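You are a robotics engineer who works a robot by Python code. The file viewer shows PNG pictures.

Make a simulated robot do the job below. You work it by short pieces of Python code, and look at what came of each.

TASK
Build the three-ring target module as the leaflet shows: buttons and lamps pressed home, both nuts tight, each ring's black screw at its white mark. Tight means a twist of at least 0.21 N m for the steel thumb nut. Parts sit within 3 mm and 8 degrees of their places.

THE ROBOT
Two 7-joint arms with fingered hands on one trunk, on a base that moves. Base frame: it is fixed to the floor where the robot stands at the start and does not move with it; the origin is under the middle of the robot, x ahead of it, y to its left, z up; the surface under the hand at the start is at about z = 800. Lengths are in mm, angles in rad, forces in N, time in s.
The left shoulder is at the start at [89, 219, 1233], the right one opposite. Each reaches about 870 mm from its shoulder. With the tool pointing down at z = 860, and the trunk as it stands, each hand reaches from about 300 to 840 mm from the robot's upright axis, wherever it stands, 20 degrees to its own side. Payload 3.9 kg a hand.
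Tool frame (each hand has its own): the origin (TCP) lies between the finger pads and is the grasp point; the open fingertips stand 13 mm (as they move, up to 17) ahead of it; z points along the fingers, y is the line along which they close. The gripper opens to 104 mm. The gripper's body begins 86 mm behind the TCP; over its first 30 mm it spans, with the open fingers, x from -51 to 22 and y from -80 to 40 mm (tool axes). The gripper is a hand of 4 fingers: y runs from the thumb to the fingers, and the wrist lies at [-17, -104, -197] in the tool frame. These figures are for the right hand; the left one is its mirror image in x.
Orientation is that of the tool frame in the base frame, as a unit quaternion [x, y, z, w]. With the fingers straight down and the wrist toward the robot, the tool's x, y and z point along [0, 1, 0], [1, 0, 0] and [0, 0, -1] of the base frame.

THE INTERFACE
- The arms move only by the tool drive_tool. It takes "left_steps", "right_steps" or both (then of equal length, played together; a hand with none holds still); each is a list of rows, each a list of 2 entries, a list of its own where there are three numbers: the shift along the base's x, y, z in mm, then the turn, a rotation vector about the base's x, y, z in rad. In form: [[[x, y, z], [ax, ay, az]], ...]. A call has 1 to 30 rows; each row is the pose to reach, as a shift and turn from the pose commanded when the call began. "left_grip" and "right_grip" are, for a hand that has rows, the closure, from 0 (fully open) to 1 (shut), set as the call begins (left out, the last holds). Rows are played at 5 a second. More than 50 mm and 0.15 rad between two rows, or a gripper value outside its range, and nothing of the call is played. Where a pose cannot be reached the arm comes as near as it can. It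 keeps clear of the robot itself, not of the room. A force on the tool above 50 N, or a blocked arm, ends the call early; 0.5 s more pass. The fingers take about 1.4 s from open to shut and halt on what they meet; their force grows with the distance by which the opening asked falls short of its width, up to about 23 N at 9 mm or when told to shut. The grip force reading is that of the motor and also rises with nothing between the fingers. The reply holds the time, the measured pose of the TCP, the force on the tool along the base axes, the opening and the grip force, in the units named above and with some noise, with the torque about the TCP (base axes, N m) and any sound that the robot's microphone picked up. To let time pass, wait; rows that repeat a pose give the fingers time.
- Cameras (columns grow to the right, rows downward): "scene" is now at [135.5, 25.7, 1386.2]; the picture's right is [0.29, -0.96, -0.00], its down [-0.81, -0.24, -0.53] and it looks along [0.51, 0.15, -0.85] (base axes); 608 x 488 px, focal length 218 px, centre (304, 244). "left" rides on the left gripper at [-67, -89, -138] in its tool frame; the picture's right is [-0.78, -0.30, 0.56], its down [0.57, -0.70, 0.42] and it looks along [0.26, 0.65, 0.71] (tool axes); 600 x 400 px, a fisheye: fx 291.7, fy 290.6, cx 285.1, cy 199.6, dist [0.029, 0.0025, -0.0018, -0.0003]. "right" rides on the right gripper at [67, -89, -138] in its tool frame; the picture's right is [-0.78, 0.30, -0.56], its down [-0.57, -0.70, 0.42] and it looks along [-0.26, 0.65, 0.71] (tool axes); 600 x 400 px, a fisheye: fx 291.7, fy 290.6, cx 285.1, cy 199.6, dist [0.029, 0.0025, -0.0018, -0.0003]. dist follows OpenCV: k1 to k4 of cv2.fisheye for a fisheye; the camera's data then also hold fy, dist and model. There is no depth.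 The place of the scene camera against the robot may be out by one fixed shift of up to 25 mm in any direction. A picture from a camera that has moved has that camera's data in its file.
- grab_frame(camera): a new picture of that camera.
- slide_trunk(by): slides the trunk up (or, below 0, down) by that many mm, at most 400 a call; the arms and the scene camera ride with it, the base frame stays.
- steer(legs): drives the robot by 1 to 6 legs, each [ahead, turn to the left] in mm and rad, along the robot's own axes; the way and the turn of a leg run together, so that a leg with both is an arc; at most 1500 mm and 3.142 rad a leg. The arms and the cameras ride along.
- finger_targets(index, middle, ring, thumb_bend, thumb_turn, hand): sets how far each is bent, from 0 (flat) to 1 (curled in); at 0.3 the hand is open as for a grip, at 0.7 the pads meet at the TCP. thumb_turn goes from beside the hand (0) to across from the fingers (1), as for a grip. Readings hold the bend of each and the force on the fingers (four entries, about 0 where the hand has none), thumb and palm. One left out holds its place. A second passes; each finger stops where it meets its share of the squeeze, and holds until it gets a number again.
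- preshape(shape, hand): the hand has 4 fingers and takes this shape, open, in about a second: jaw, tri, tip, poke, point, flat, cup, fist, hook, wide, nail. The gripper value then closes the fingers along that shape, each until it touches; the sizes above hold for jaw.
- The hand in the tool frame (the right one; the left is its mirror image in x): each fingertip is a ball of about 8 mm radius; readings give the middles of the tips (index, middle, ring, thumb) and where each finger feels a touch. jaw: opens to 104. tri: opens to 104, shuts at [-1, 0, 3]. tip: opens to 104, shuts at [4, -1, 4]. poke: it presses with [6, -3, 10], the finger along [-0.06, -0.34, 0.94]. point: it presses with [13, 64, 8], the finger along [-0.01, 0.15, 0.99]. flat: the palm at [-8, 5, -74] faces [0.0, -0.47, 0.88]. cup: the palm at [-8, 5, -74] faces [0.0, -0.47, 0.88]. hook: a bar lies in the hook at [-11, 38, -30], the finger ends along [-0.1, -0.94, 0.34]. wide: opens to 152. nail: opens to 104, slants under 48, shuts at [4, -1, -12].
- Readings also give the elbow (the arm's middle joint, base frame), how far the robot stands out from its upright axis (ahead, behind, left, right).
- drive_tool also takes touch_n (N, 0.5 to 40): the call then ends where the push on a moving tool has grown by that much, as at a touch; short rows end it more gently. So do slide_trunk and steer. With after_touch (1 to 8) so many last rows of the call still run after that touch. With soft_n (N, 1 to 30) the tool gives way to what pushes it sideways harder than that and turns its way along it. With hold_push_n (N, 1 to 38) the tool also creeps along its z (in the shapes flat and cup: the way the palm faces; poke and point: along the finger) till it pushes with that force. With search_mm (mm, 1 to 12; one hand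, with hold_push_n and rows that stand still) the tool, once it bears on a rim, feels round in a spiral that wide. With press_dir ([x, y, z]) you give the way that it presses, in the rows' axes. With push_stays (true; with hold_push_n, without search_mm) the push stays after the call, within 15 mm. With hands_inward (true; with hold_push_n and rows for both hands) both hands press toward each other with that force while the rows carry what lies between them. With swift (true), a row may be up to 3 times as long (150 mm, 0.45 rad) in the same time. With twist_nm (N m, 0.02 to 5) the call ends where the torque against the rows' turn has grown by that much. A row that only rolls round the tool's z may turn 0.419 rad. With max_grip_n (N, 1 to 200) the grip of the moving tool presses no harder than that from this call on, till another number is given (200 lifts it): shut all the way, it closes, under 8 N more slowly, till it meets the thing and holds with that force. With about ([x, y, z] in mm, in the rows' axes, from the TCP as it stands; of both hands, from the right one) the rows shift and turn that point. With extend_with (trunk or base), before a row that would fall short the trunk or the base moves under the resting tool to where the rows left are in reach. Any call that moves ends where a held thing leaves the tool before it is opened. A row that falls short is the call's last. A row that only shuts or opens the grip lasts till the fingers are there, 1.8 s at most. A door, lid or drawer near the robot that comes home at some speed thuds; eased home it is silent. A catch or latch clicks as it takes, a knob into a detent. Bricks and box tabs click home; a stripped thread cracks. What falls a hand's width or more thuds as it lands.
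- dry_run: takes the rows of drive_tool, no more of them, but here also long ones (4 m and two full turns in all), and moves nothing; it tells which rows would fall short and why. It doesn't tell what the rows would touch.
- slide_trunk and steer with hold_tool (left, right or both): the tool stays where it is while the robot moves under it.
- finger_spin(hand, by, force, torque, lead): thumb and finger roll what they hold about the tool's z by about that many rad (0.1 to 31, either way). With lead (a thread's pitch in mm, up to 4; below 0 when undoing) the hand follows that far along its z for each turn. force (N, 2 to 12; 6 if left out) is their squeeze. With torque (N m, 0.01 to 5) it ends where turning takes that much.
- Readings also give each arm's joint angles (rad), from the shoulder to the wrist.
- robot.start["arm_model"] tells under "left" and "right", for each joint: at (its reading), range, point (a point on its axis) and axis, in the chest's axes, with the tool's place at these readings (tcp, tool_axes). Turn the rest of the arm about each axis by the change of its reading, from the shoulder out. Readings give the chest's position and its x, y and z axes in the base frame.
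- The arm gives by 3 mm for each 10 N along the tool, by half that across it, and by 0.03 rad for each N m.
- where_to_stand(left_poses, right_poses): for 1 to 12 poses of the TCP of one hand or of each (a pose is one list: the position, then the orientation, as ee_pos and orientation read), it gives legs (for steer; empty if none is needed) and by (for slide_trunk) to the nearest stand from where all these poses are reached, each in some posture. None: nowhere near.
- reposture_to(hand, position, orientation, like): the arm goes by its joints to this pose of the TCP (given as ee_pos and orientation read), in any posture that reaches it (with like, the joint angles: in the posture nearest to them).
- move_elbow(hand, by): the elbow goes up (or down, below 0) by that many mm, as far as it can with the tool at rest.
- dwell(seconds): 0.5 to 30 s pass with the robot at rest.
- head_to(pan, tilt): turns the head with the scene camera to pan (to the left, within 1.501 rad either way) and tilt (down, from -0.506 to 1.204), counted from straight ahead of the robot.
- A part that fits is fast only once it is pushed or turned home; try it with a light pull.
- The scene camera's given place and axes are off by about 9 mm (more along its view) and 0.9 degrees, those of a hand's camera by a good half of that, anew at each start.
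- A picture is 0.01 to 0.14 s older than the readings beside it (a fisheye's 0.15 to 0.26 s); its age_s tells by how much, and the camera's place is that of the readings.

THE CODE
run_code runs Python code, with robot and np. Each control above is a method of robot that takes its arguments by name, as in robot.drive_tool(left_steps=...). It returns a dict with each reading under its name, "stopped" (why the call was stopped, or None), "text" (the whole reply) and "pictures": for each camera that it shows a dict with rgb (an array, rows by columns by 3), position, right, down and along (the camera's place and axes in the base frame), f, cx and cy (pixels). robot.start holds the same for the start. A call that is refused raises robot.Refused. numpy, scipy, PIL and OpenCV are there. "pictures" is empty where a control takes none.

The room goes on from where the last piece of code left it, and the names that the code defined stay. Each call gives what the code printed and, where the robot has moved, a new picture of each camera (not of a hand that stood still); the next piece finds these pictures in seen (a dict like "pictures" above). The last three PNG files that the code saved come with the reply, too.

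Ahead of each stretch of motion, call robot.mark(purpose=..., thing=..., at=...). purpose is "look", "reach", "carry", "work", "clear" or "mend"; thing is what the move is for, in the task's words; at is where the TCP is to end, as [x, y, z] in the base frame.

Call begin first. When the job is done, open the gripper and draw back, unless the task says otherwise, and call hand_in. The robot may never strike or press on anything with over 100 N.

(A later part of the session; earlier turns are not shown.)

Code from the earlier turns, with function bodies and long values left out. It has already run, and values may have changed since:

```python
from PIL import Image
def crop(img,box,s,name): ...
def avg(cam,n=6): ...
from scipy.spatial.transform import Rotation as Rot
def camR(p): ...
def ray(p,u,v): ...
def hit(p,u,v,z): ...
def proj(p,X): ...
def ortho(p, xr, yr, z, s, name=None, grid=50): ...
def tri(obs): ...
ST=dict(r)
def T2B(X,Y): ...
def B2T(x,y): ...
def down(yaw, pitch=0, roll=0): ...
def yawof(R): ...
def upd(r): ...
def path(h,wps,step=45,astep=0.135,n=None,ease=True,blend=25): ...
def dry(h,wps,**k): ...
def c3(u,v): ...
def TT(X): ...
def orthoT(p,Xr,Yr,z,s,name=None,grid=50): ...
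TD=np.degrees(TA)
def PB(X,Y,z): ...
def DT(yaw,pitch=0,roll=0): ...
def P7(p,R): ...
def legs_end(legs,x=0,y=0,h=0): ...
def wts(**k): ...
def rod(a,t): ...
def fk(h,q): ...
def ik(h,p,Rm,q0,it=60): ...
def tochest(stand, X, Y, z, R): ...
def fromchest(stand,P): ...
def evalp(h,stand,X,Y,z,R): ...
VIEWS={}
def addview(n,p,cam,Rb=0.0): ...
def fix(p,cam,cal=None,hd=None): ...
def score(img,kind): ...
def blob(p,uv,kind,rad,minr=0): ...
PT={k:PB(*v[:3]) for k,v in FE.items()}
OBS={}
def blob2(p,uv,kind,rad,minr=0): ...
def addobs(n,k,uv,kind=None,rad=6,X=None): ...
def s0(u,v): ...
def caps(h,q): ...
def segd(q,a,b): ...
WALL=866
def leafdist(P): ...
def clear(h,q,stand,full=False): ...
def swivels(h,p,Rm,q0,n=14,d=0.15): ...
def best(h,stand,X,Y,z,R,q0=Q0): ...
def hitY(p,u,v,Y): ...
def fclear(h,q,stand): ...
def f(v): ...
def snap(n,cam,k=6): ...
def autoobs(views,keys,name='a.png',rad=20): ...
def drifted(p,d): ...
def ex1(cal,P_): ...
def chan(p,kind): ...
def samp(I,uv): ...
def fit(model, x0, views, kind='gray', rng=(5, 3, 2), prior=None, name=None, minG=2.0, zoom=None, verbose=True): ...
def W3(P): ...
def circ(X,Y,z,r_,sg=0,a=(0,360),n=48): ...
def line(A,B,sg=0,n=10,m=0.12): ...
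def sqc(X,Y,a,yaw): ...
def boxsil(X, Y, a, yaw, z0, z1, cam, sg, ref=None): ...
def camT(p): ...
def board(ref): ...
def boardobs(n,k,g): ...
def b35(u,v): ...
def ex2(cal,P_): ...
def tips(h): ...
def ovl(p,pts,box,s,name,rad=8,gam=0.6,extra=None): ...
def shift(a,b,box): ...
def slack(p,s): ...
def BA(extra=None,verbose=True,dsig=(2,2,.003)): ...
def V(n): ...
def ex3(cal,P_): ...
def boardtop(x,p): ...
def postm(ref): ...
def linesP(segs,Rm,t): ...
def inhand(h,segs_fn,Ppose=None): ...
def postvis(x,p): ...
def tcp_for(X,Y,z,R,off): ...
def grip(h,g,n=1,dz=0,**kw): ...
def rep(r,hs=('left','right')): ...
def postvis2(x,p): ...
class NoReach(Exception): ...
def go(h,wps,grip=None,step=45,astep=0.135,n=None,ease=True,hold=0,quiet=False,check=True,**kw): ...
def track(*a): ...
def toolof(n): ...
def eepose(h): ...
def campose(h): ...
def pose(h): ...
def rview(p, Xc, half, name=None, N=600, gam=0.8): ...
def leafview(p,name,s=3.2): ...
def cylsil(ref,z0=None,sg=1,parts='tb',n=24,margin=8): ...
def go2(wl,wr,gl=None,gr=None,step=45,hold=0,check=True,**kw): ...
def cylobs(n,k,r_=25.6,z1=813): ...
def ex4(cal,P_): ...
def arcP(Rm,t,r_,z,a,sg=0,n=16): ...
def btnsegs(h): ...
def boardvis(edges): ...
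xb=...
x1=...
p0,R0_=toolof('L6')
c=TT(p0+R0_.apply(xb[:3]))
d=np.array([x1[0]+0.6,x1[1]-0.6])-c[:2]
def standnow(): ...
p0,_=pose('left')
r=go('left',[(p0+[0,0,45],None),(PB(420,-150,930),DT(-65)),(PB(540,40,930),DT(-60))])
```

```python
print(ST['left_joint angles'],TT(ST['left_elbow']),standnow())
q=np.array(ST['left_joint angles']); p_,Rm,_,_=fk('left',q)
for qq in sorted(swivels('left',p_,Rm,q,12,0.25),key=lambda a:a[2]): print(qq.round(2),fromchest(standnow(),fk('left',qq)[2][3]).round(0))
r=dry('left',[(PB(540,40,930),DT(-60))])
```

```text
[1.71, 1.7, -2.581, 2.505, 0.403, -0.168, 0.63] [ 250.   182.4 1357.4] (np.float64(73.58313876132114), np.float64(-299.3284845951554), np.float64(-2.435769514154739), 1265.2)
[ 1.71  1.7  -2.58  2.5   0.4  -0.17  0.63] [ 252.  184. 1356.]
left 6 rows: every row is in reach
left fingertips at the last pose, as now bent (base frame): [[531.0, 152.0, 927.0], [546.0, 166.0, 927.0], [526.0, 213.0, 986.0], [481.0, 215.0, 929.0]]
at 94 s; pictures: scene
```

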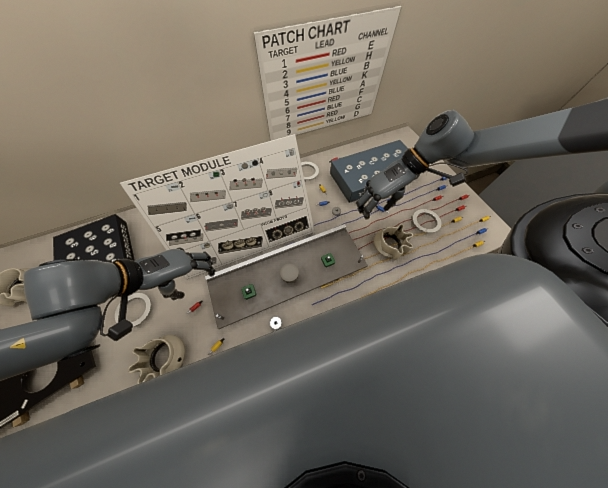

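```python
r=go('left',[(PB(540,40,920),DT(-60))])
r=upd(robot.slide_trunk(by=35)); 
r=upd(robot.steer(legs=[[120,0.039]])); rep(r); print(standnow())
r=upd(robot.dwell(seconds=0.5))
snap('L7','left'); snap('R13','right'); print(ST['left_joint angles'],ST['right_joint angles'],TT(ST['left_elbow']),TT(ST['right_elbow']))
```

```text
t 95.9 stopped: None
  left T [540.8  41.1 920.9] yawT -60.3 tiltT [-0.1 -0. ] F [ 0.1  0.3 -0.4] Tq [ 0.03 -0.01 -0.01] gap 64.4 gf 0.1 [0.0, 0.0, 0.0, 0.1, 0.1, 0.1]
t 98.8 stopped: None
  left T [646.6  55.5 955.5] yawT -57.4 tiltT [-0.1  0. ] F [-0.5 -0.5  0.1] Tq [-0.   -0.01 -0.02] gap 64.4 gf 0.1 [0.0, 0.0, 0.1, 0.0, 0.1, 0.0]
  right T [ 573.5 -627.2  973.2] yawT 87.4 tiltT [-0.2  0. ] F [ 0.2 -0.1 -0.2] Tq [ 0.01 -0.02  0.02] gap 46.6 gf 0.0 [0.0, 0.0, 0.1, 0.1, 0.0, 0.0]
(np.float64(191.38930782857602), np.float64(-300.87655749309977), np.float64(-0.15800988808635985), 1299.3)
[1.527, 1.747, -2.061, 1.983, 2.389, -0.494, -1.157] [1.349, 1.81, -2.089, 1.888, -0.565, 0.82, 1.178] [ 346.3  189.3 1385.9] [ 322.5 -802.2 1378.1]
at 99 s; pictures: scene, right, left
```

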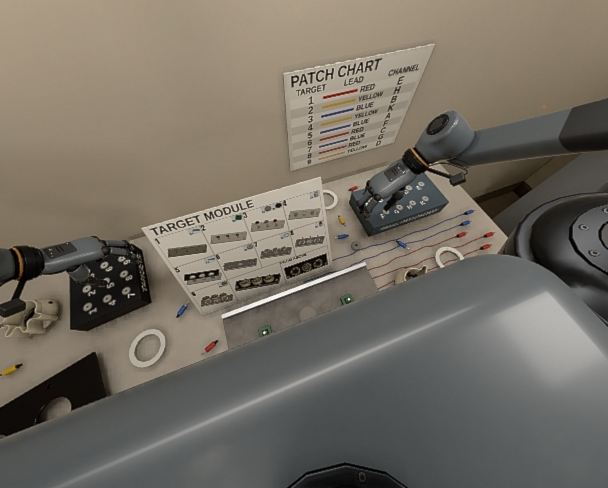

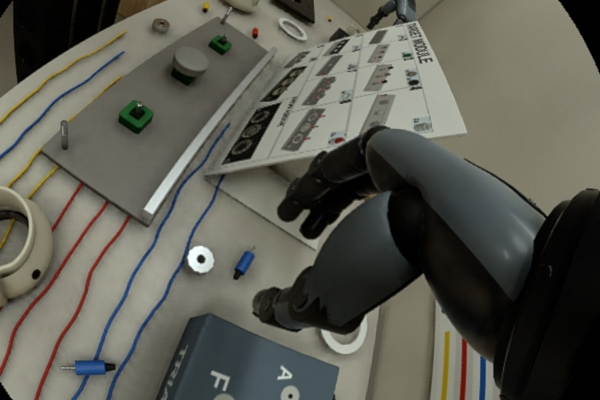

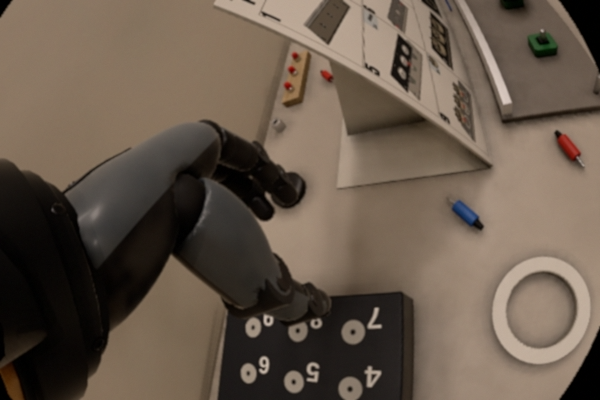

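```python
for n in ['L7','R13']: VIEWS[n]['stand']=None
for n,k,kind,rad in [('L7','pb1','blue',24),('L7','pr1','red',24),('L7','j7','bright',16),('L7','j4','bright',16),('L7','j5','bright',14),('R13','pb2','blue',20),('R13','pb3','blue',22)]:
    uv=proj(V(n),PT[k]); addobs(n,k,uv,kind,rad); print(n,k,(OBS[(n,k)]-uv).round(1))
print(proj(V('L7'),PT['lfTL']),TT(PT['lfTL']))
X,e=tri([(V('R13'),467,134),(V('R11'),540,184),(V('S0'),496,137),(V('R1'),131,8)]); print('TR',TT(X),e)
X,e=tri([(V('L7'),214,3),(V('L1'),*c3(503,195)),(V('R11'),461,46),(V('R13'),409,21)]); print('TL',TT(X),e)
for k,l in dict(lamp1=[('L7',288,86.5),('L1',*c3(403,345))],lamp2=[('L7',291.5,69.5),('L1',*c3(401,301))],lamp3=[('L7',296,56),('L1',*c3(398,263)),('R1',106.5,63.5)]).items():
    for n,u,v in l: addobs(n,k,(u,v),'red',5 if n!='L7' else 7)
    PT[k],e=tri([(V(n),*OBS[(n,k)]) for n,u,v in l]); print(k,TT(PT[k]),e)
LB=np.array([670,1063.])
BOXES=[((590,795),(70,245),852),((578,745),(-950,-650),863)]
def clear(h,q,stand):
    out={}
    for n,a,b,r_ in caps(h,q):
        P=fromchest(stand,np.linspace(a,b,12)); out[n+'/L']=leafdist(P).min()-r_; out[n+'/W']=WALL-P[:,0].max()-r_
        for i,(xr,yr,zt) in enumerate(BOXES):
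            d=np.sqrt(np.maximum(0,np.maximum(xr[0]-P[:,0],P[:,0]-xr[1]))**2+np.maximum(0,np.maximum(yr[0]-P[:,1],P[:,1]-yr[1]))**2+np.maximum(0,P[:,2]-zt)**2); out[n+'/B%d'%i]=d.min()-r_
    k=sorted(out,key=out.get); return [(n,int(out[n])) for n in k[:3]]
def nowclear(h): q=ST[h+'_joint angles']; print(h,q,'elbow',TT(ST[h+'_elbow']),clear(h,q,standnow()))
def sim(h,wps,every=2):
    st=standnow(); q=np.array(ST[h+'_joint angles']); p0,R0_=pose(h); rows=path(h,wps,step=30,ease=False)
    for i,(dp,dr) in enumerate(rows):
        P=TT(p0+dp); p_,Rm=tochest(st,*P,Rot.from_rotvec(dr)*R0_); q,ok=ik(h,p_,Rm,q)
        if i%every==0 or i==len(rows)-1: print(P,ok,q.round(2),int(fromchest(st,fk(h,q)[2][3])[2]),clear(h,q,st))
sim('left',[(PB(740,-10,920),DT(-65)),(PB(775,-75,870),DT(-70)),(PB(775,-75,813),DT(-70))])
sim('right',[(PB(760,-600,930),DT(88)),(PB(775,-500,890),DT(90)),(PB(775,-451,860),DT(90)),(PB(775,-451,813),DT(90))])
```

```text
L7 pb1 [1.2 1.6]
L7 pr1 [1.  2.4]
L7 j7 [1.2 0.6]
L7 j4 [ 0.8 -0. ]
L7 j5 [1.3 0.1]
R13 pb2 [ 0.9 -1. ]
R13 pb3 [1.3 0.3]
[211.915   5.72 ] [ 661.5  -72.  1060.7]
TR [ 662.  -489.3 1063. ] [array([-0.1, -0.9]), array([-0.2, -0. ]), array([-0.2,  0.3]), array([ 1.4, -0.4])]
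TL [ 655.8  -69.8 1059.8] [array([3.5, 1.1]), array([ 6.2, -0.3]), array([-2.7,  0.6]), array([6.3, 0.1])]
lamp1 [ 806.4 -287.6  821. ] [array([ 0. , -0.1]), array([-0.,  0.])]
lamp2 [ 805.8 -332.5  821.4] [array([-0.,  0.]), array([ 0., -0.])]
lamp3 [ 803.1 -370.3  826.4] [array([-0.8, -0.1]), array([0.3, 0.1]), array([-0.2,  0.4])]
[669.9  39.4 946.2] True [ 1.5   1.64 -2.03  1.91  2.44 -0.48 -1.18] 1380 [('palm/L', 75), ('thumb/B0', 82), ('ringf2/B0', 88)]
[716.    6.9 929. ] True [ 1.44  1.43 -1.96  1.74  2.5  -0.5  -1.22] 1362 [('palm/L', 59), ('thumb/B0', 76), ('thumb/L', 83)]
[751.1 -30.6 904.2] True [ 1.38  1.24 -1.89  1.57  2.53 -0.52 -1.25] 1336 [('ringf/W', 56), ('ringf2/W', 57), ('palm/L', 61)]
[774.2 -73.6 871.1] True [ 1.32  1.05 -1.84  1.41  2.52 -0.53 -1.27] 1303 [('ringf/W', 34), ('ringf2/W', 35), ('cam/L', 37)]
[775. -75. 813.] True [ 1.17  0.93 -1.76  1.23  2.53 -0.54 -1.37] 1255 [('ringf/W', 33), ('ringf2/W', 34), ('cam/L', 35)]
[ 601.7 -623.8  966. ] True [ 1.35  1.71 -2.08  1.81 -0.52  0.82  1.17] 1370 [('ringf/L', 77), ('ringf2/L', 78), ('palm/L', 87)]
[ 657.7 -615.4  953.3] True [ 1.34  1.52 -2.05  1.62 -0.42  0.84  1.16] 1352 [('ringf/L', 71), ('ringf2/L', 72), ('palm/L', 73)]
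[ 713.7 -607.   940.5] True [ 1.32  1.33 -2.02  1.39 -0.34  0.9   1.15] 1330 [('thumb/B1', 67), ('palm/L', 78), ('ringf2/B1', 87)]
[ 761.4 -590.8  926.3] True [ 1.29  1.14 -2.01  1.15 -0.27  0.96  1.14] 1304 [('wr/W', 51), ('ringf/W', 52), ('wr2/W', 53)]
[ 769.4 -537.4  905. ] True [ 1.28  1.03 -2.01  1.14 -0.27  0.89  1.18] 1290 [('wr/W', 41), ('wr2/W', 44), ('ringf/W', 45)]
[ 775.  -485.2  880.9] True [ 1.27  0.9  -2.    1.09 -0.26  0.82  1.22] 1271 [('wr/W', 34), ('wr2/W', 38), ('ringf/W', 40)]
[ 775. -451.  842.] True [ 1.21  0.77 -2.    0.99 -0.23  0.78  1.2 ] 1241 [('cam/L', 30), ('wr/W', 34), ('wr2/W', 38)]
[ 775. -451.  813.] True [ 1.14  0.7  -1.99  0.88 -0.2   0.79  1.16] 1217 [('cam/L', 29), ('wr/W', 34), ('wr2/W', 38)]
at 99 s; pictures: none, as the robot has not moved
```

```python
RL=DT(-70); RR=DT(92)
gl=tcp_for(774.7,-74.4,813.3,RL,[0,-1]); gr=tcp_for(775,-451,813.3,RR,[0,-1])
robot.mark(purpose='reach',thing='black buttons',at=gl.round().tolist())
r=go2([(PB(740,-10,920),DT(-65)),(gl+[0,0,60],RL),(gl+[0,0,30],RL)],[(PB(760,-600,930),DT(88)),(PB(773,-500,895),DT(91)),(gr+[0,0,60],RR),(gr+[0,0,42],RR)],gl=0.38,gr=0.39,step=32,hold=2)
nowclear('left'); nowclear('right')
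snap('L8','left'); snap('R14','right')
xl=fit(cylsil((774.7,-74.4),800),[774.7,-74.4,25.8,813],[V('L8')],'gray',prior=[10,10,.3,.3],rng=(5,3,2),name='a.png')
xr=fit(cylsil((775,-451),800),[775,-451,25.8,813],[V('R14')],'gray',prior=[10,10,.3,.3],rng=(5,3,2),name='b.png')
```

```text
t 102.4 stopped: None
  left T [776.7 -75.9 845.2] yawT -69.8 tiltT [-0.2 -0.2] F [-0.3 -0.3 -0.6] Tq [0.03 0.   0.  ] gap 64.4 gf 0.1 [0.0, 0.0, 0.0, 0.0, 0.0, 0.0]
  right T [ 775.5 -450.8  855.6] yawT 91.8 tiltT [ 0.1 -0.2] F [ 0.1 -0.1  0.5] Tq [ 0.02 -0.02 -0.01] gap 64.1 gf 0.0 [0.0, 0.0, 0.0, 0.0, 0.0, 0.0]
left [1.19, 1.005, -1.721, 1.34, 2.428, -0.55, -1.258] elbow [ 506.2   99.5 1274.4] [('ringf/W', 33), ('ringf2/W', 34), ('cam/L', 35)]
right [1.22, 0.78, -1.976, 0.995, -0.276, 0.813, 1.22] elbow [ 527.8 -656.4 1248.5] [('wr/W', 30), ('cam/L', 34), ('wr2/W', 34)]
fit [775.7  -75.82  25.87 812.93] n [37] med 0.09
fit [ 777.52 -450.38   26.56  811.73] n [45] med 0.09
at 102 s; pictures: scene, right, left, a.png, b.png
```

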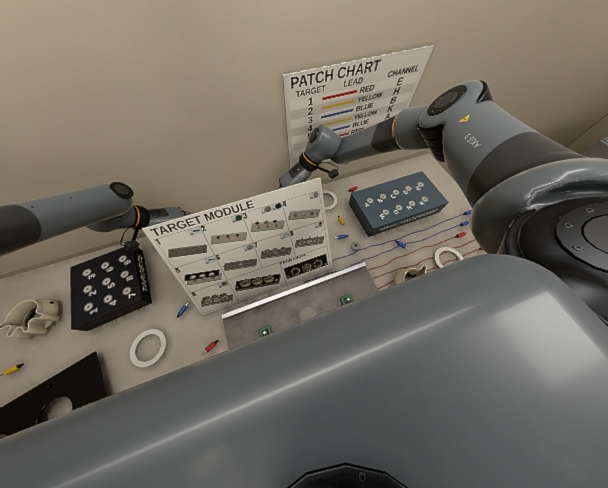

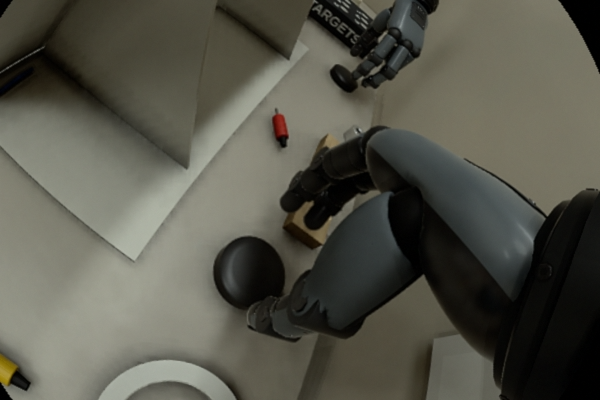

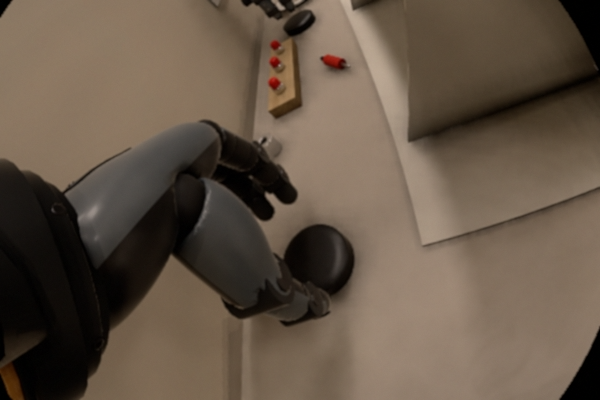

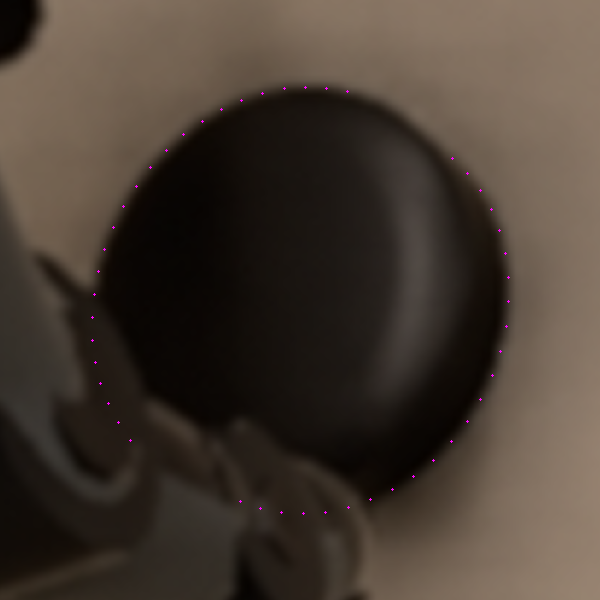

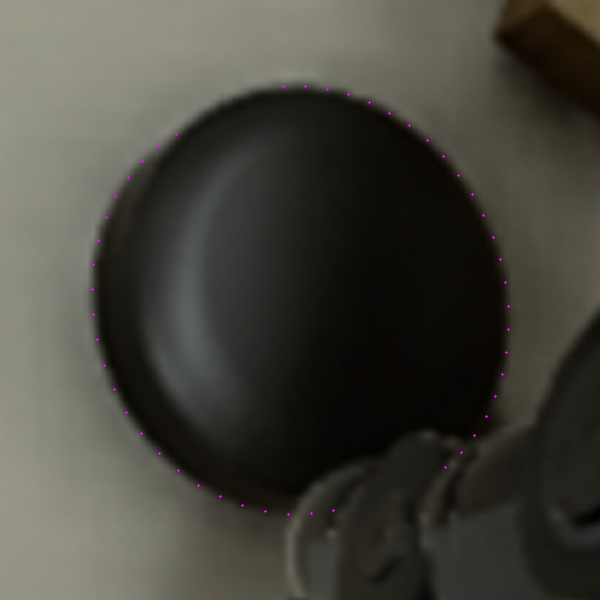

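```python
p=V('R14'); ovl(p,[],(260,110,380,260),7,'a.png'); 
for uv,z in [((283,228),800),((312,248),800),((286,221),818),((322,244),818)]: print(uv,TT(hit(p,*uv,z)))
p=V('L8'); ovl(p,[],(240,20,340,170),7,'b.png')
for n in ['L8','R14']: VIEWS[n]['stand']=None
for k,uv in dict(lamp1=(274.5,83.5),lamp2=(274.5,62.5),lamp3=(275,45)).items():
    addobs('L8',k,uv,'red',8); PT[k],e=tri([(V(n),*OBS[(n,kk)]) for (n,kk) in OBS if kk==k]); print(k,TT(PT[k]),e)
```

```text
(283, 228) [ 788.9 -394.7  800. ]
(312, 248) [ 822.5 -393.2  800. ]
(286, 221) [ 781.7 -401.1  818. ]
(322, 244) [ 820.1 -397.3  818. ]
lamp1 [ 805.8 -286.   822.7] [array([-0.4, -0.2]), array([-0.1, -0. ]), array([0.9, 0.2])]
lamp2 [ 805.  -329.9  823.9] [array([-0.6, -0.1]), array([-0.1, -0.1]), array([1.1, 0.2])]
lamp3 [ 803.4 -370.2  826.7] [array([-1. , -0.2]), array([0.2, 0. ]), array([-0.1,  0.2]), array([0.9, 0. ])]
at 102 s; pictures: a.png, b.png
```

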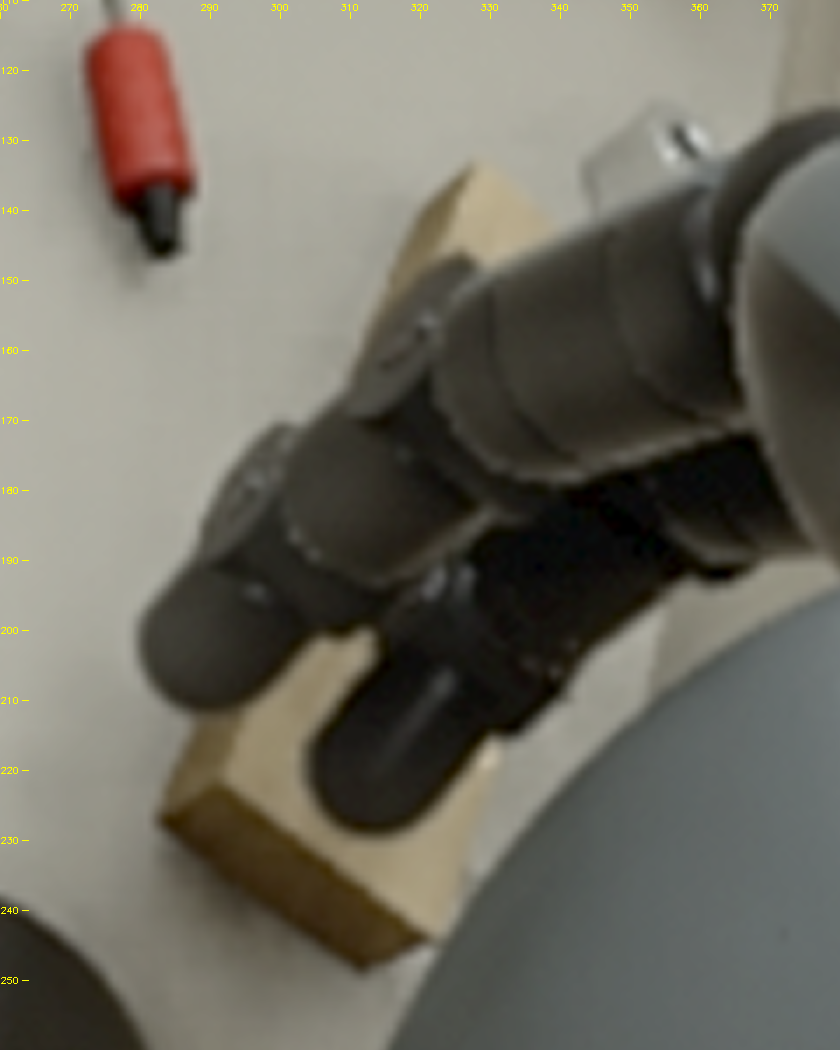

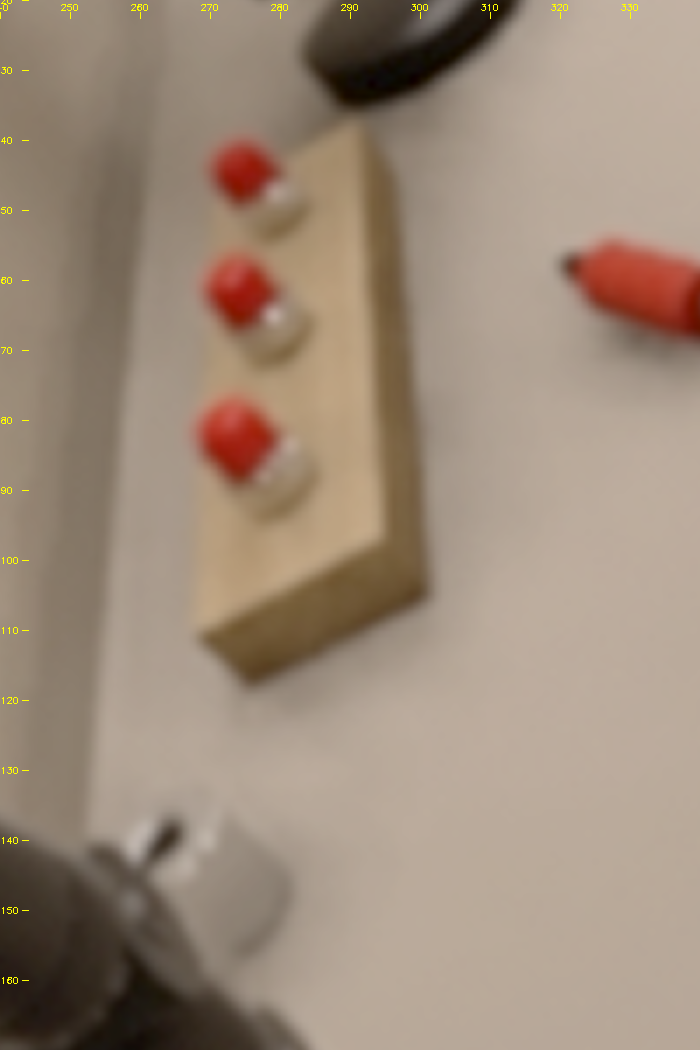

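```python
RR=DT(98); gl=tcp_for(775.6,-75.6,813.3,RL,[0,-1]); gr=tcp_for(777.0,-450.8,813.3,RR,[0,-0.3])
r=go2([(gl+[0,0,12],RL),(gl,RL)],[(gr+[0,0,18],RR),(gr,RR)],gl=0.40,gr=0.42,step=10,touch_n=5)
nowclear('left'); nowclear('right')
if r['stopped'] is None:
    Z=[[[0,0,0],[0,0,0]]]
    r=upd(robot.drive_tool(left_steps=Z,right_steps=Z,left_grip=1,right_grip=1,max_grip_n=18)); rep(r)
```

```text
t 104.7 stopped: None
  left T [774.8 -76.4 812.2] yawT -70.0 tiltT [0.1 0.2] F [ 0.7 -0.2  1.1] Tq [-0.05  0.    0.  ] gap 61.8 gf 0.0 [0.0, 0.5, 0.0, 0.0, 0.0, 0.1]
  right T [ 777.4 -449.1  813.6] yawT 98.2 tiltT [-0.1  0.1] F [ 0.2  0.2 -0.7] Tq [ 0.   -0.03 -0.02] gap 61.6 gf 0.0 [0.0, 0.1, 0.0, 0.0, 0.1, 0.0]
left [1.112, 0.937, -1.676, 1.248, 2.407, -0.548, -1.299] elbow [ 505.1   91.8 1248.7] [('cam/L', 34), ('ringf/W', 34), ('ringf2/W', 35)]
right [1.124, 0.609, -1.979, 0.71, -0.239, 0.956, 1.072] elbow [ 534.5 -617.8 1204.2] [('wr/W', 17), ('wr2/W', 21), ('palm/W', 33)]
t 105.8 stopped: None
  left T [774.6 -76.2 812.2] yawT -70.0 tiltT [0.  0.3] F [ 0.8 -0.5  0.4] Tq [-0.06  0.02  0.01] gap 47.3 gf 17.7 [3.7, 4.1, 0.0, 0.1, 7.3, 0.0]
  right T [ 777.5 -449.2  813.4] yawT 98.2 tiltT [-0. -0.] F [-0.6  0.3  0.1] Tq [-0.03 -0.   -0.06] gap 46.5 gf 17.9 [5.4, 5.3, 0.0, 0.1, 10.6, 0.0]
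at 106 s; pictures: scene, right, left
```

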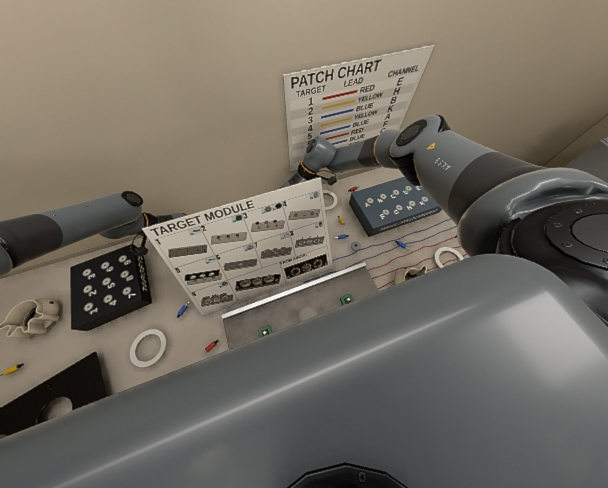

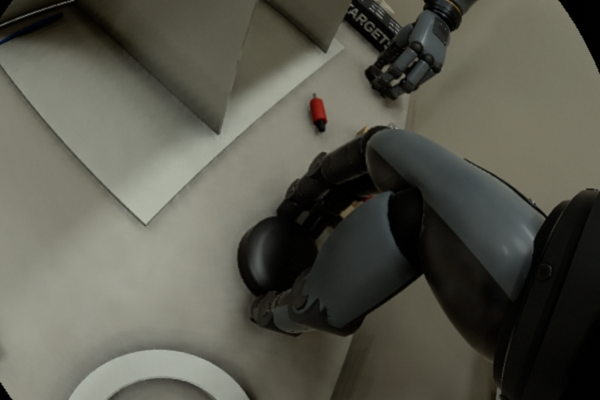

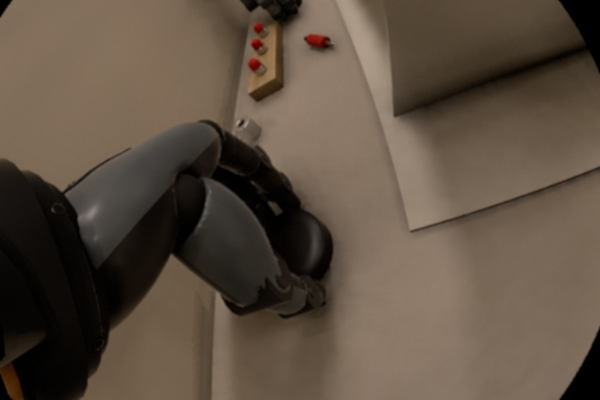

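```python
pl,_=pose('left'); pr,_=pose('right')
robot.mark(purpose='carry',thing='black buttons',at=PB(396,-235,849).round().tolist())
r=go2([(pl+[0,0,45],None),(PB(765,-40,895),None),(PB(735,35,910),DT(-65))],[(pr+[0,0,45],None),(PB(773,-500,885),DT(94)),(PB(760,-605,900),DT(88))],step=32)
nowclear('left'); nowclear('right')
r=upd(robot.steer(legs=[[-120,0]])); rep(r); print(standnow())
RL=DT(-75); RR=DT(80)
tl=tcp_for(395,-234.5,868,RL,[0,-1.9]); tr=tcp_for(398,-484.3,868,RR,[0,-1.9])
r=go2([(PB(500,20,900),DT(-70)),(PB(430,-100,895),RL),(tl+[0,0,15],RL),(tl,RL)],[(PB(500,-610,905),DT(85)),(PB(420,-545,895),RR),(tr+[0,0,15],RR),(tr,RR)],hold=2)
print(ST['left_joint angles'],ST['right_joint angles'])
snap('L9','left'); snap('R15','right')
xl=fit(inhand('left',btnsegs('left'),toolof('L9')),[0,-1.5,12.3,0,0,0,25.9,13],[V('L9')],'gray',prior=[4,4,.7,1,1,.01,.1,.2],rng=(4,3,2),minG=1,name='a.png')
xr=fit(inhand('right',btnsegs('right'),toolof('R15')),[0,-1.5,13.3,0,0,0,25.9,13],[V('R15')],'gray',prior=[4,4,.7,1,1,.01,.1,.2],rng=(4,3,2),minG=1,name='b.png')
```

```text
t 107.9 stopped: None
  left T [735.   34.8 910. ] yawT -65.2 tiltT [0.  0.2] F [0.1 0.4 0.1] Tq [ 0.03 -0.01 -0.02] gap 44.0 gf 18.2 [8.2, 9.3, 0.0, 0.1, 17.0, 0.0]
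  right T [ 760.8 -603.8  899.4] yawT 88.1 tiltT [-0.1  0.1] F [ 0.9  0.9 -0.2] Tq [-0.    0.02 -0.01] gap 44.0 gf 17.4 [9.1, 9.1, 0.0, 0.0, 17.6, 0.0]
left [1.182, 1.375, -1.672, 1.552, 2.445, -0.639, -1.299] elbow [ 433.3  164.4 1327.6] [('thumb/B0', 48), ('ringf2/B0', 59), ('ringf/W', 70)]
right [1.208, 1.091, -1.988, 1.049, -0.239, 0.979, 1.075] elbow [ 485.  -726.2 1286.6] [('thumb/B1', 35), ('wr/W', 51), ('ringf/W', 52)]
t 109.5 stopped: None
  left T [613.3  34.2 912.3] yawT -65.4 tiltT [0.3 0.1] F [ 0.6 -0.3 -0.5] Tq [ 0.04 -0.03 -0.05] gap 43.5 gf 17.6 [8.0, 9.2, 0.0, 0.0, 16.6, 0.0]
  right T [ 637.  -605.1  901.7] yawT 88.1 tiltT [0. 0.] F [ 0.2  0.2 -0.1] Tq [ 0.01 -0.04  0.01] gap 44.0 gf 18.2 [9.0, 9.0, 0.0, 0.1, 17.7, 0.0]
(np.float64(68.19079013420885), np.float64(-301.13197462387205), np.float64(-0.29418166487274), 1304.6)
t 112.5 stopped: None
  left T [ 397.9 -236.5  866.3] yawT -75.0 tiltT [-0.2 -0.2] F [ 0.7 -0.8 -0.9] Tq [ 0.01 -0.01  0.01] gap 43.1 gf 18.2 [8.0, 9.2, 0.0, 0.0, 16.2, 0.0]
  right T [ 399.  -482.1  866.6] yawT 80.2 tiltT [-0.1  0.1] F [-0.1 -0.1  0.1] Tq [-0.01  0.02 -0.01] gap 43.8 gf 17.9 [9.2, 9.0, 0.0, 0.0, 17.5, 0.0]
[0.71, 1.201, -1.646, 2.304, 0.44, -0.483, 0.372] [1.087, 1.457, -2.098, 2.072, -0.548, 0.157, 1.278]
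fit [ 1.51 -2.11 12.65  0.45 -0.68  0.   25.87 12.9 ] n [22] med 0.15
fit [ 0.01 -1.39 12.81 -0.37 -1.31 -0.   25.93 13.06] n [26] med 0.11
at 113 s; pictures: scene, right, left, a.png, b.png
```

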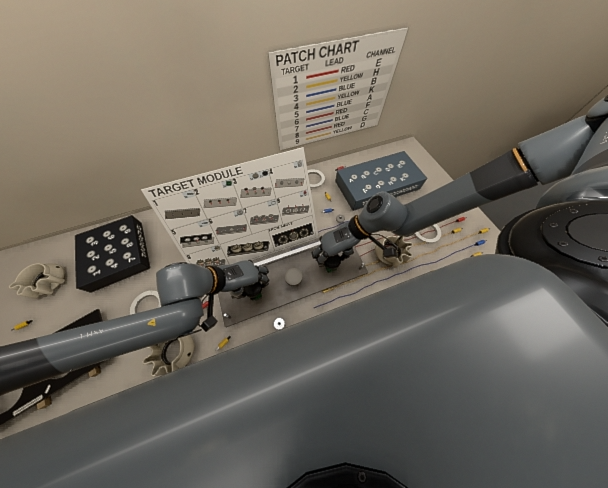

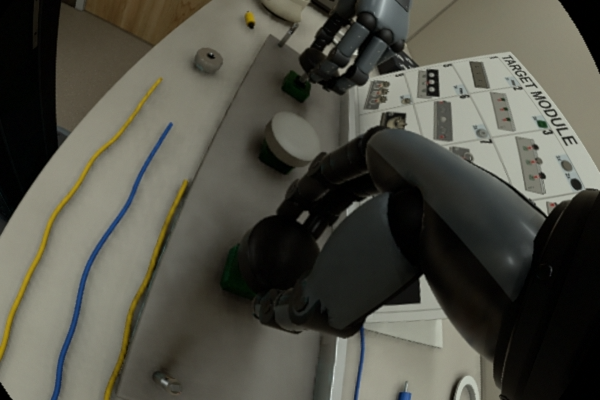

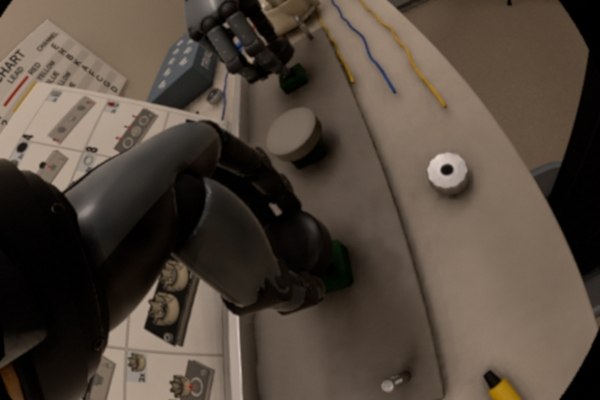

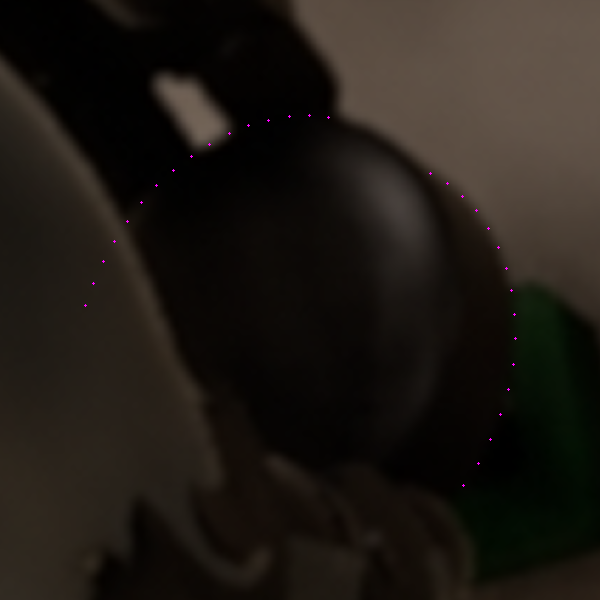

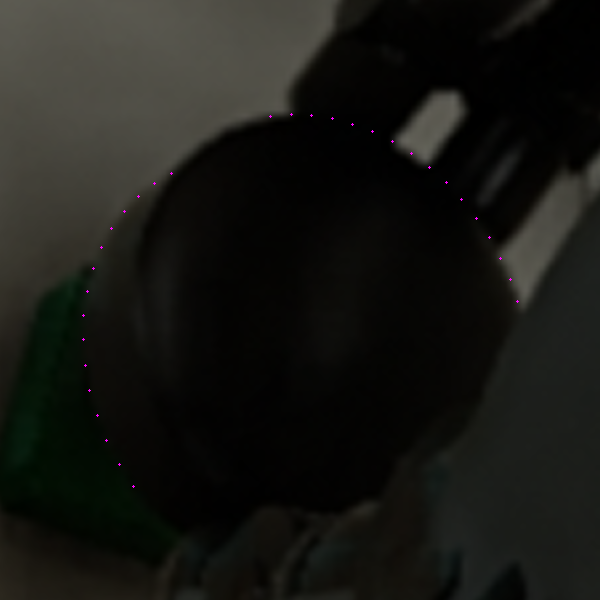

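```python
for n in ['L9','R15']: VIEWS[n]['stand']=None
def disc(ref,h_=13,sg=0):
    def m(x,p):
        X,Y,r_,z1=x[:4]; c=camT(p); a=np.degrees(np.arctan2(c[1]-ref[1],c[0]-ref[0]))
        return [circ(X,Y,z1,r_,sg,(a+100,a+260),20),circ(X,Y,z1,r_,sg,(a-70,a+70),20),circ(X,Y,z1-h_,r_,sg,(a-80,a+80),20)]
    return m
gq=fit(disc((396,-359)),[396,-359,25.9,848],[V('L9'),V('R15')],'gray',prior=[5,5,.3,3],rng=(4,3,2),minG=1,name='a.png')
for n in ['L9','R15']: fit(disc((396,-359)),gq,[V(n)],'gray',prior=[5,5,.1,.01],rng=(3,2),minG=1)
x1=fit(boardvis([(0,0,(.5,.8)),(1,0,None)]),[395.5,-234.6,0.5,812],[V('L9')],'green',prior=[4,4,1,.01],rng=(4,3,2),minG=.7,name='b.png')
x2=fit(boardvis([(2,0,(.2,.5)),(1,0,None)]),[398,-484.6,0.5,812],[V('R15')],'green',prior=[4,4,1,.01],rng=(4,3,2),minG=.7,name='c.png')
for n,x in (('L9',xl),('R15',xr)):
    p0,R0_=toolof(n); print(n,TT(p0+R0_.apply(x[:3])))
```

```text
fit [ 397.45 -356.69   27.01  847.51] n [55, 59] med 0.42
fit [ 395.5  -356.19   26.5   847.51] n [60] med 0.3
fit [ 398.27 -356.75   26.94  847.51] n [60] med 0.29
fit [ 395.8  -233.24    1.18  812.  ] n [18] med 0.34
fit [ 399.12 -481.17    3.47  812.  ] n [20] med 0.29
L9 [ 398.9 -235.   853.2]
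R15 [ 399.1 -483.4  854.5]
at 113 s; pictures: a.png, b.png, c.png
```

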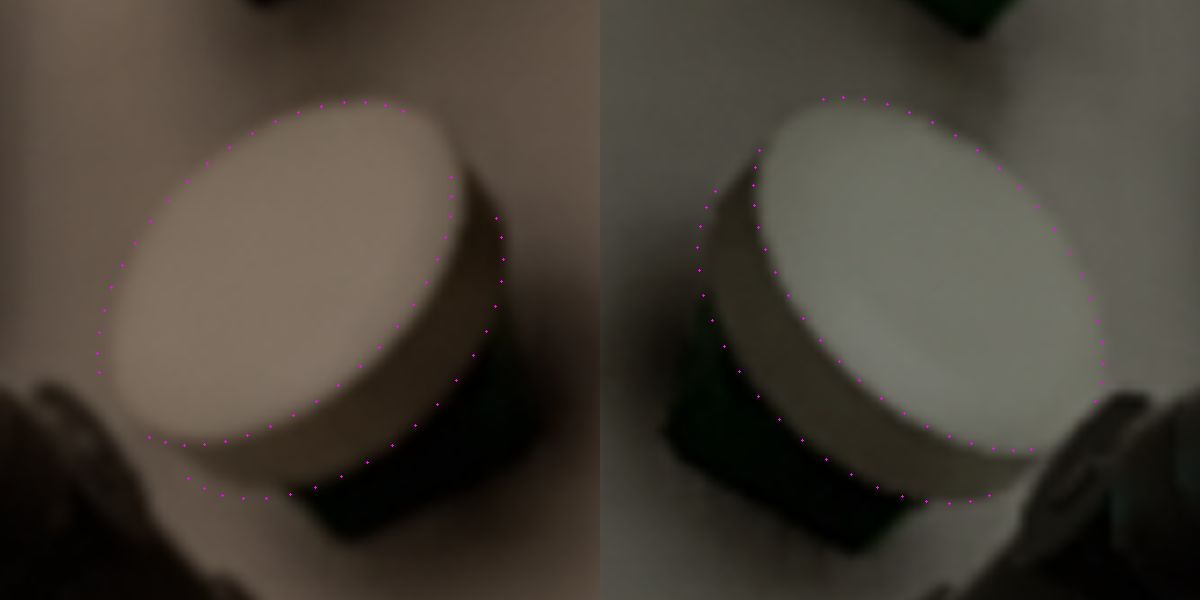

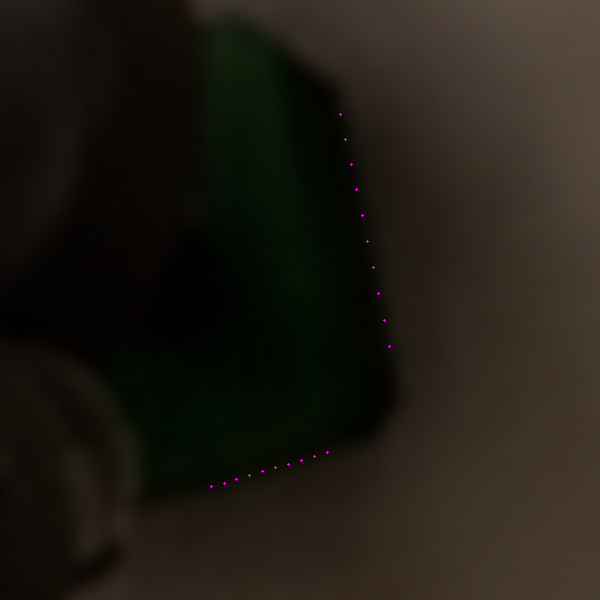

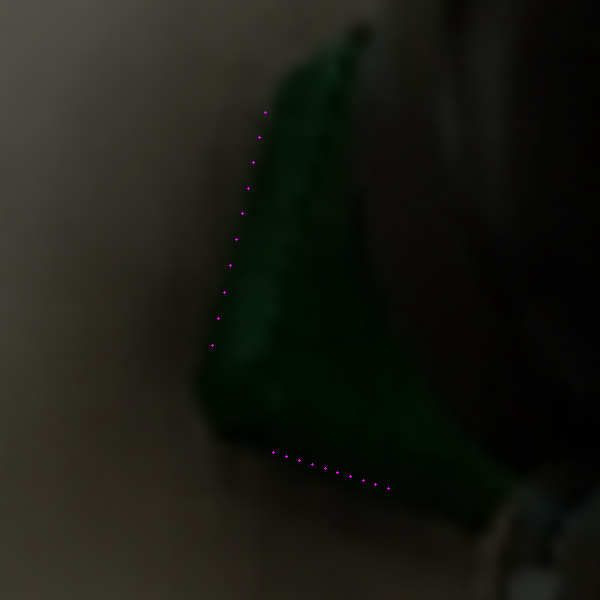

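```python
def aim(h,n,off,X,Y,z,R=None):
    # shift needed, from the pose of picture n, to bring the held point (tool offset) over X,Y with the TCP at height z
    p0,R0_=toolof(n); R=R or R0_; t=PB(X,Y,0)-R.apply(off[:3]); t[2]=z; return t,R
tl,RL=aim('left','L9',xl,394.5,-232.1,858,DT(-75)); tr,RR=aim('right','R15',xr,399.2,-481.6,859.5,DT(80))
r=go2([(tl,RL)],[(tr,RR)],step=6)
for h,x in (('left',xl),('right',xr)):
    p0,R0_=pose(h); print(h,TT(p0+R0_.apply(x[:3])))
robot.mark(purpose='work',thing='left black button',at=PB(395,-234,848).round().tolist())
Z6=[[[0,0,0],[0,0,0]]]*6
r=upd(robot.drive_tool(left_steps=Z6,hold_push_n=12,search_mm=3)); rep(r,('left',))
p0,R0_=pose('left'); print(TT(p0+R0_.apply(xl[:3])))
```

```text
t 113.6 stopped: None
  left T [ 393.9 -234.9  856.8] yawT -75.1 tiltT [-0.1  0.4] F [-0.3 -0.3  0.1] Tq [-0.01  0.    0.03] gap 43.1 gf 18.4 [7.9, 9.3, 0.0, 0.0, 16.3, 0.0]
  right T [ 400.2 -481.3  859.7] yawT 80.2 tiltT [-0.1  0.1] F [ 0.3  0.  -0.5] Tq [ 0.    0.   -0.05] gap 43.5 gf 18.0 [9.2, 9.0, 0.1, 0.0, 17.4, 0.0]
left [ 394.8 -232.4  844.1]
right [ 399.9 -482.6  846.9]
t 115.8 stopped: stopped in row 6 (left hand): it sank and bears again, or is held from two sides; the commanded pose is now the measured one
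  left T [ 393.1 -234.8  847.4] yawT -75.0 tiltT [ 0.7 -0.2] F [-2.   1.6  2.1] Tq [ 0.08 -0.01 -0.05] gap 43.2 gf 17.7 [8.2, 9.1, 0.0, 0.0, 18.7, 0.1]
  >> the left tool went since the first touch: [-0.1, -0.6, -0.2] | heard: snap
[ 394.1 -232.4  834.7]
at 116 s; pictures: scene, right, left
```

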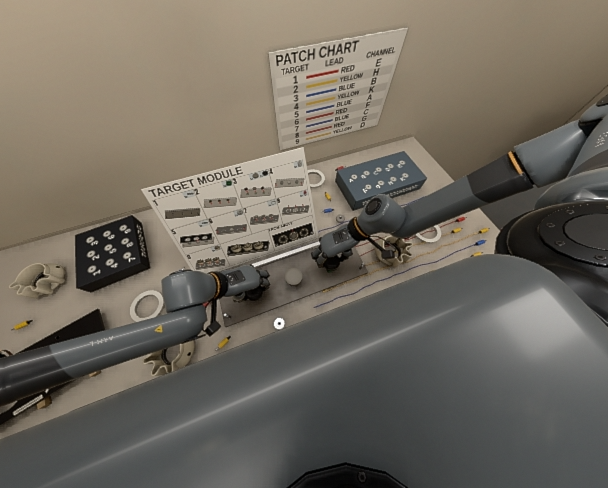

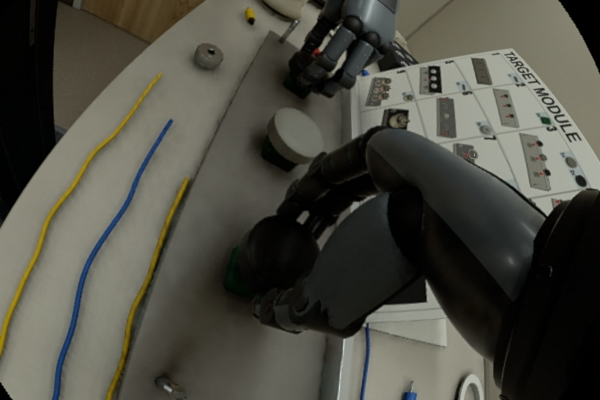

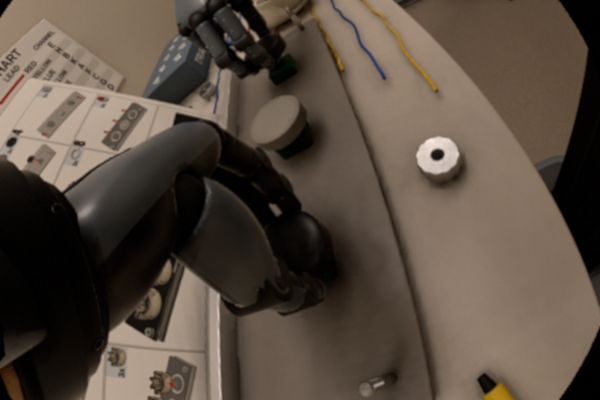

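```python
robot.mark(purpose='work',thing='right black button',at=PB(400,-481,848).round().tolist())
r=upd(robot.drive_tool(right_steps=Z6,hold_push_n=12,search_mm=3)); rep(r,('right',))
p0,R0_=pose('right'); print(TT(p0+R0_.apply(xr[:3])))
```

```text
t 118.5 stopped: stopped in row 6 (right hand): it sank and bears again, or is held from two sides; the commanded pose is now the measured one
  right T [ 399.  -482.3  847.9] yawT 79.6 tiltT [-0.1 -0.2] F [-2.9 -1.   2.7] Tq [-0.    0.03 -0.04] gap 43.8 gf 17.8 [9.4, 8.5, 0.0, 0.0, 18.2, 0.1]
  >> the right tool went since the first touch: [0.0, -0.1, -0.4] | heard: snap
[ 398.8 -483.7  835.1]
at 119 s; pictures: scene, right
```

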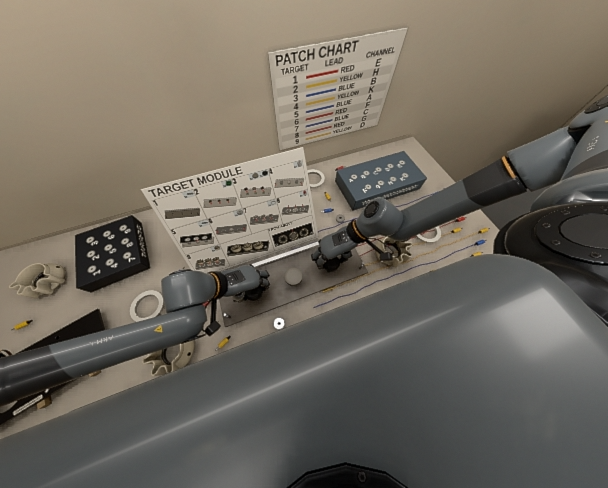

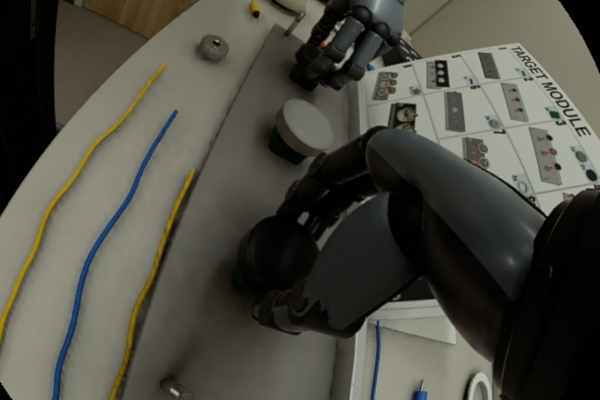

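```python
ims=[rview(V('L2'),PB(247,130,810),30,N=400),rview(V('L3'),PB(247,130,810),30,N=400),rview(V('S0'),PB(247,130,810),30,N=400),rview(V('L7'),PB(820,-201,810),30,N=400),rview(V('L8'),PB(820,-201,810),30,N=400),rview(V('L1'),PB(820,-201,810),30,N=400)]
Image.fromarray(np.vstack([np.hstack(ims[:3]),np.hstack(ims[3:])])).save('a.png')
X,e=tri([(V('L2'),*c3(709,362)),(V('L3'),552,222.5),(V('S0'),253,317.6)]); print('sp1 top',TT(X),e)
X,e=tri([(V('L8'),263,140),(V('L7'),277,124),(V('R14'),357,130),(V('L1'),*c3(392,442))]); print('sp2 top',TT(X),e)
for k,l in dict(cFR=[('L2',c3(649,528)),('S0',s0(680,648)),('L3',(519.5,285.5))],cBR=[('L2',c3(521,793)),('S0',s0(655,428)),('L3',(454,367))],hR=[('L2',c3(665,572)),('S0',s0(643,619)),('L3',(521,299))],lampR=[('L2',c3(732,847)),('S0',s0(483,485))],lampM=[('L2',c3(990,964)),('S0',s0(268,528))]).items():
    X,e=tri([(V(n),*uv) for n,uv in l]); print(k,TT(X),e)
orthoT(V('L2'),(230,530),(130,560),826,3,'b.png',grid=25); orthoT(V('S3'),(200,530),(130,680),826,2.5,'c.png',grid=25)
```

```text
sp1 top [256.6 131.3 819.6] [array([-0.8,  1.4]), array([ 1.2, -1.4]), array([-0.2, -0. ])]
sp2 top [ 820.1 -206.2  815.4] [array([2.8, 1.3]), array([-2.4, -1.9]), array([-1.3, -0.1]), array([-0.1,  0.7])]
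cFR [361.5 166.3 821.2] [array([0. , 0.9]), array([-0. , -0.2]), array([ 0.5, -1.2])]
cBR [507.5 205.1 823.4] [array([-0. , -0.7]), array([-0.2,  0.3]), array([-0.9,  0.7])]
hR [375.7 187.2 824.2] [array([-0.8, -1.4]), array([0.5, 0.4]), array([0.5, 2.6])]
lampR [463.4 302.3 825. ] [array([-0.4,  0.1]), array([-0.1,  0.1])]
lampM [431.5 423.1 824.9] [array([-0.5,  0.1]), array([-0.2,  0.1])]
at 119 s; pictures: a.png, b.png, c.png
```

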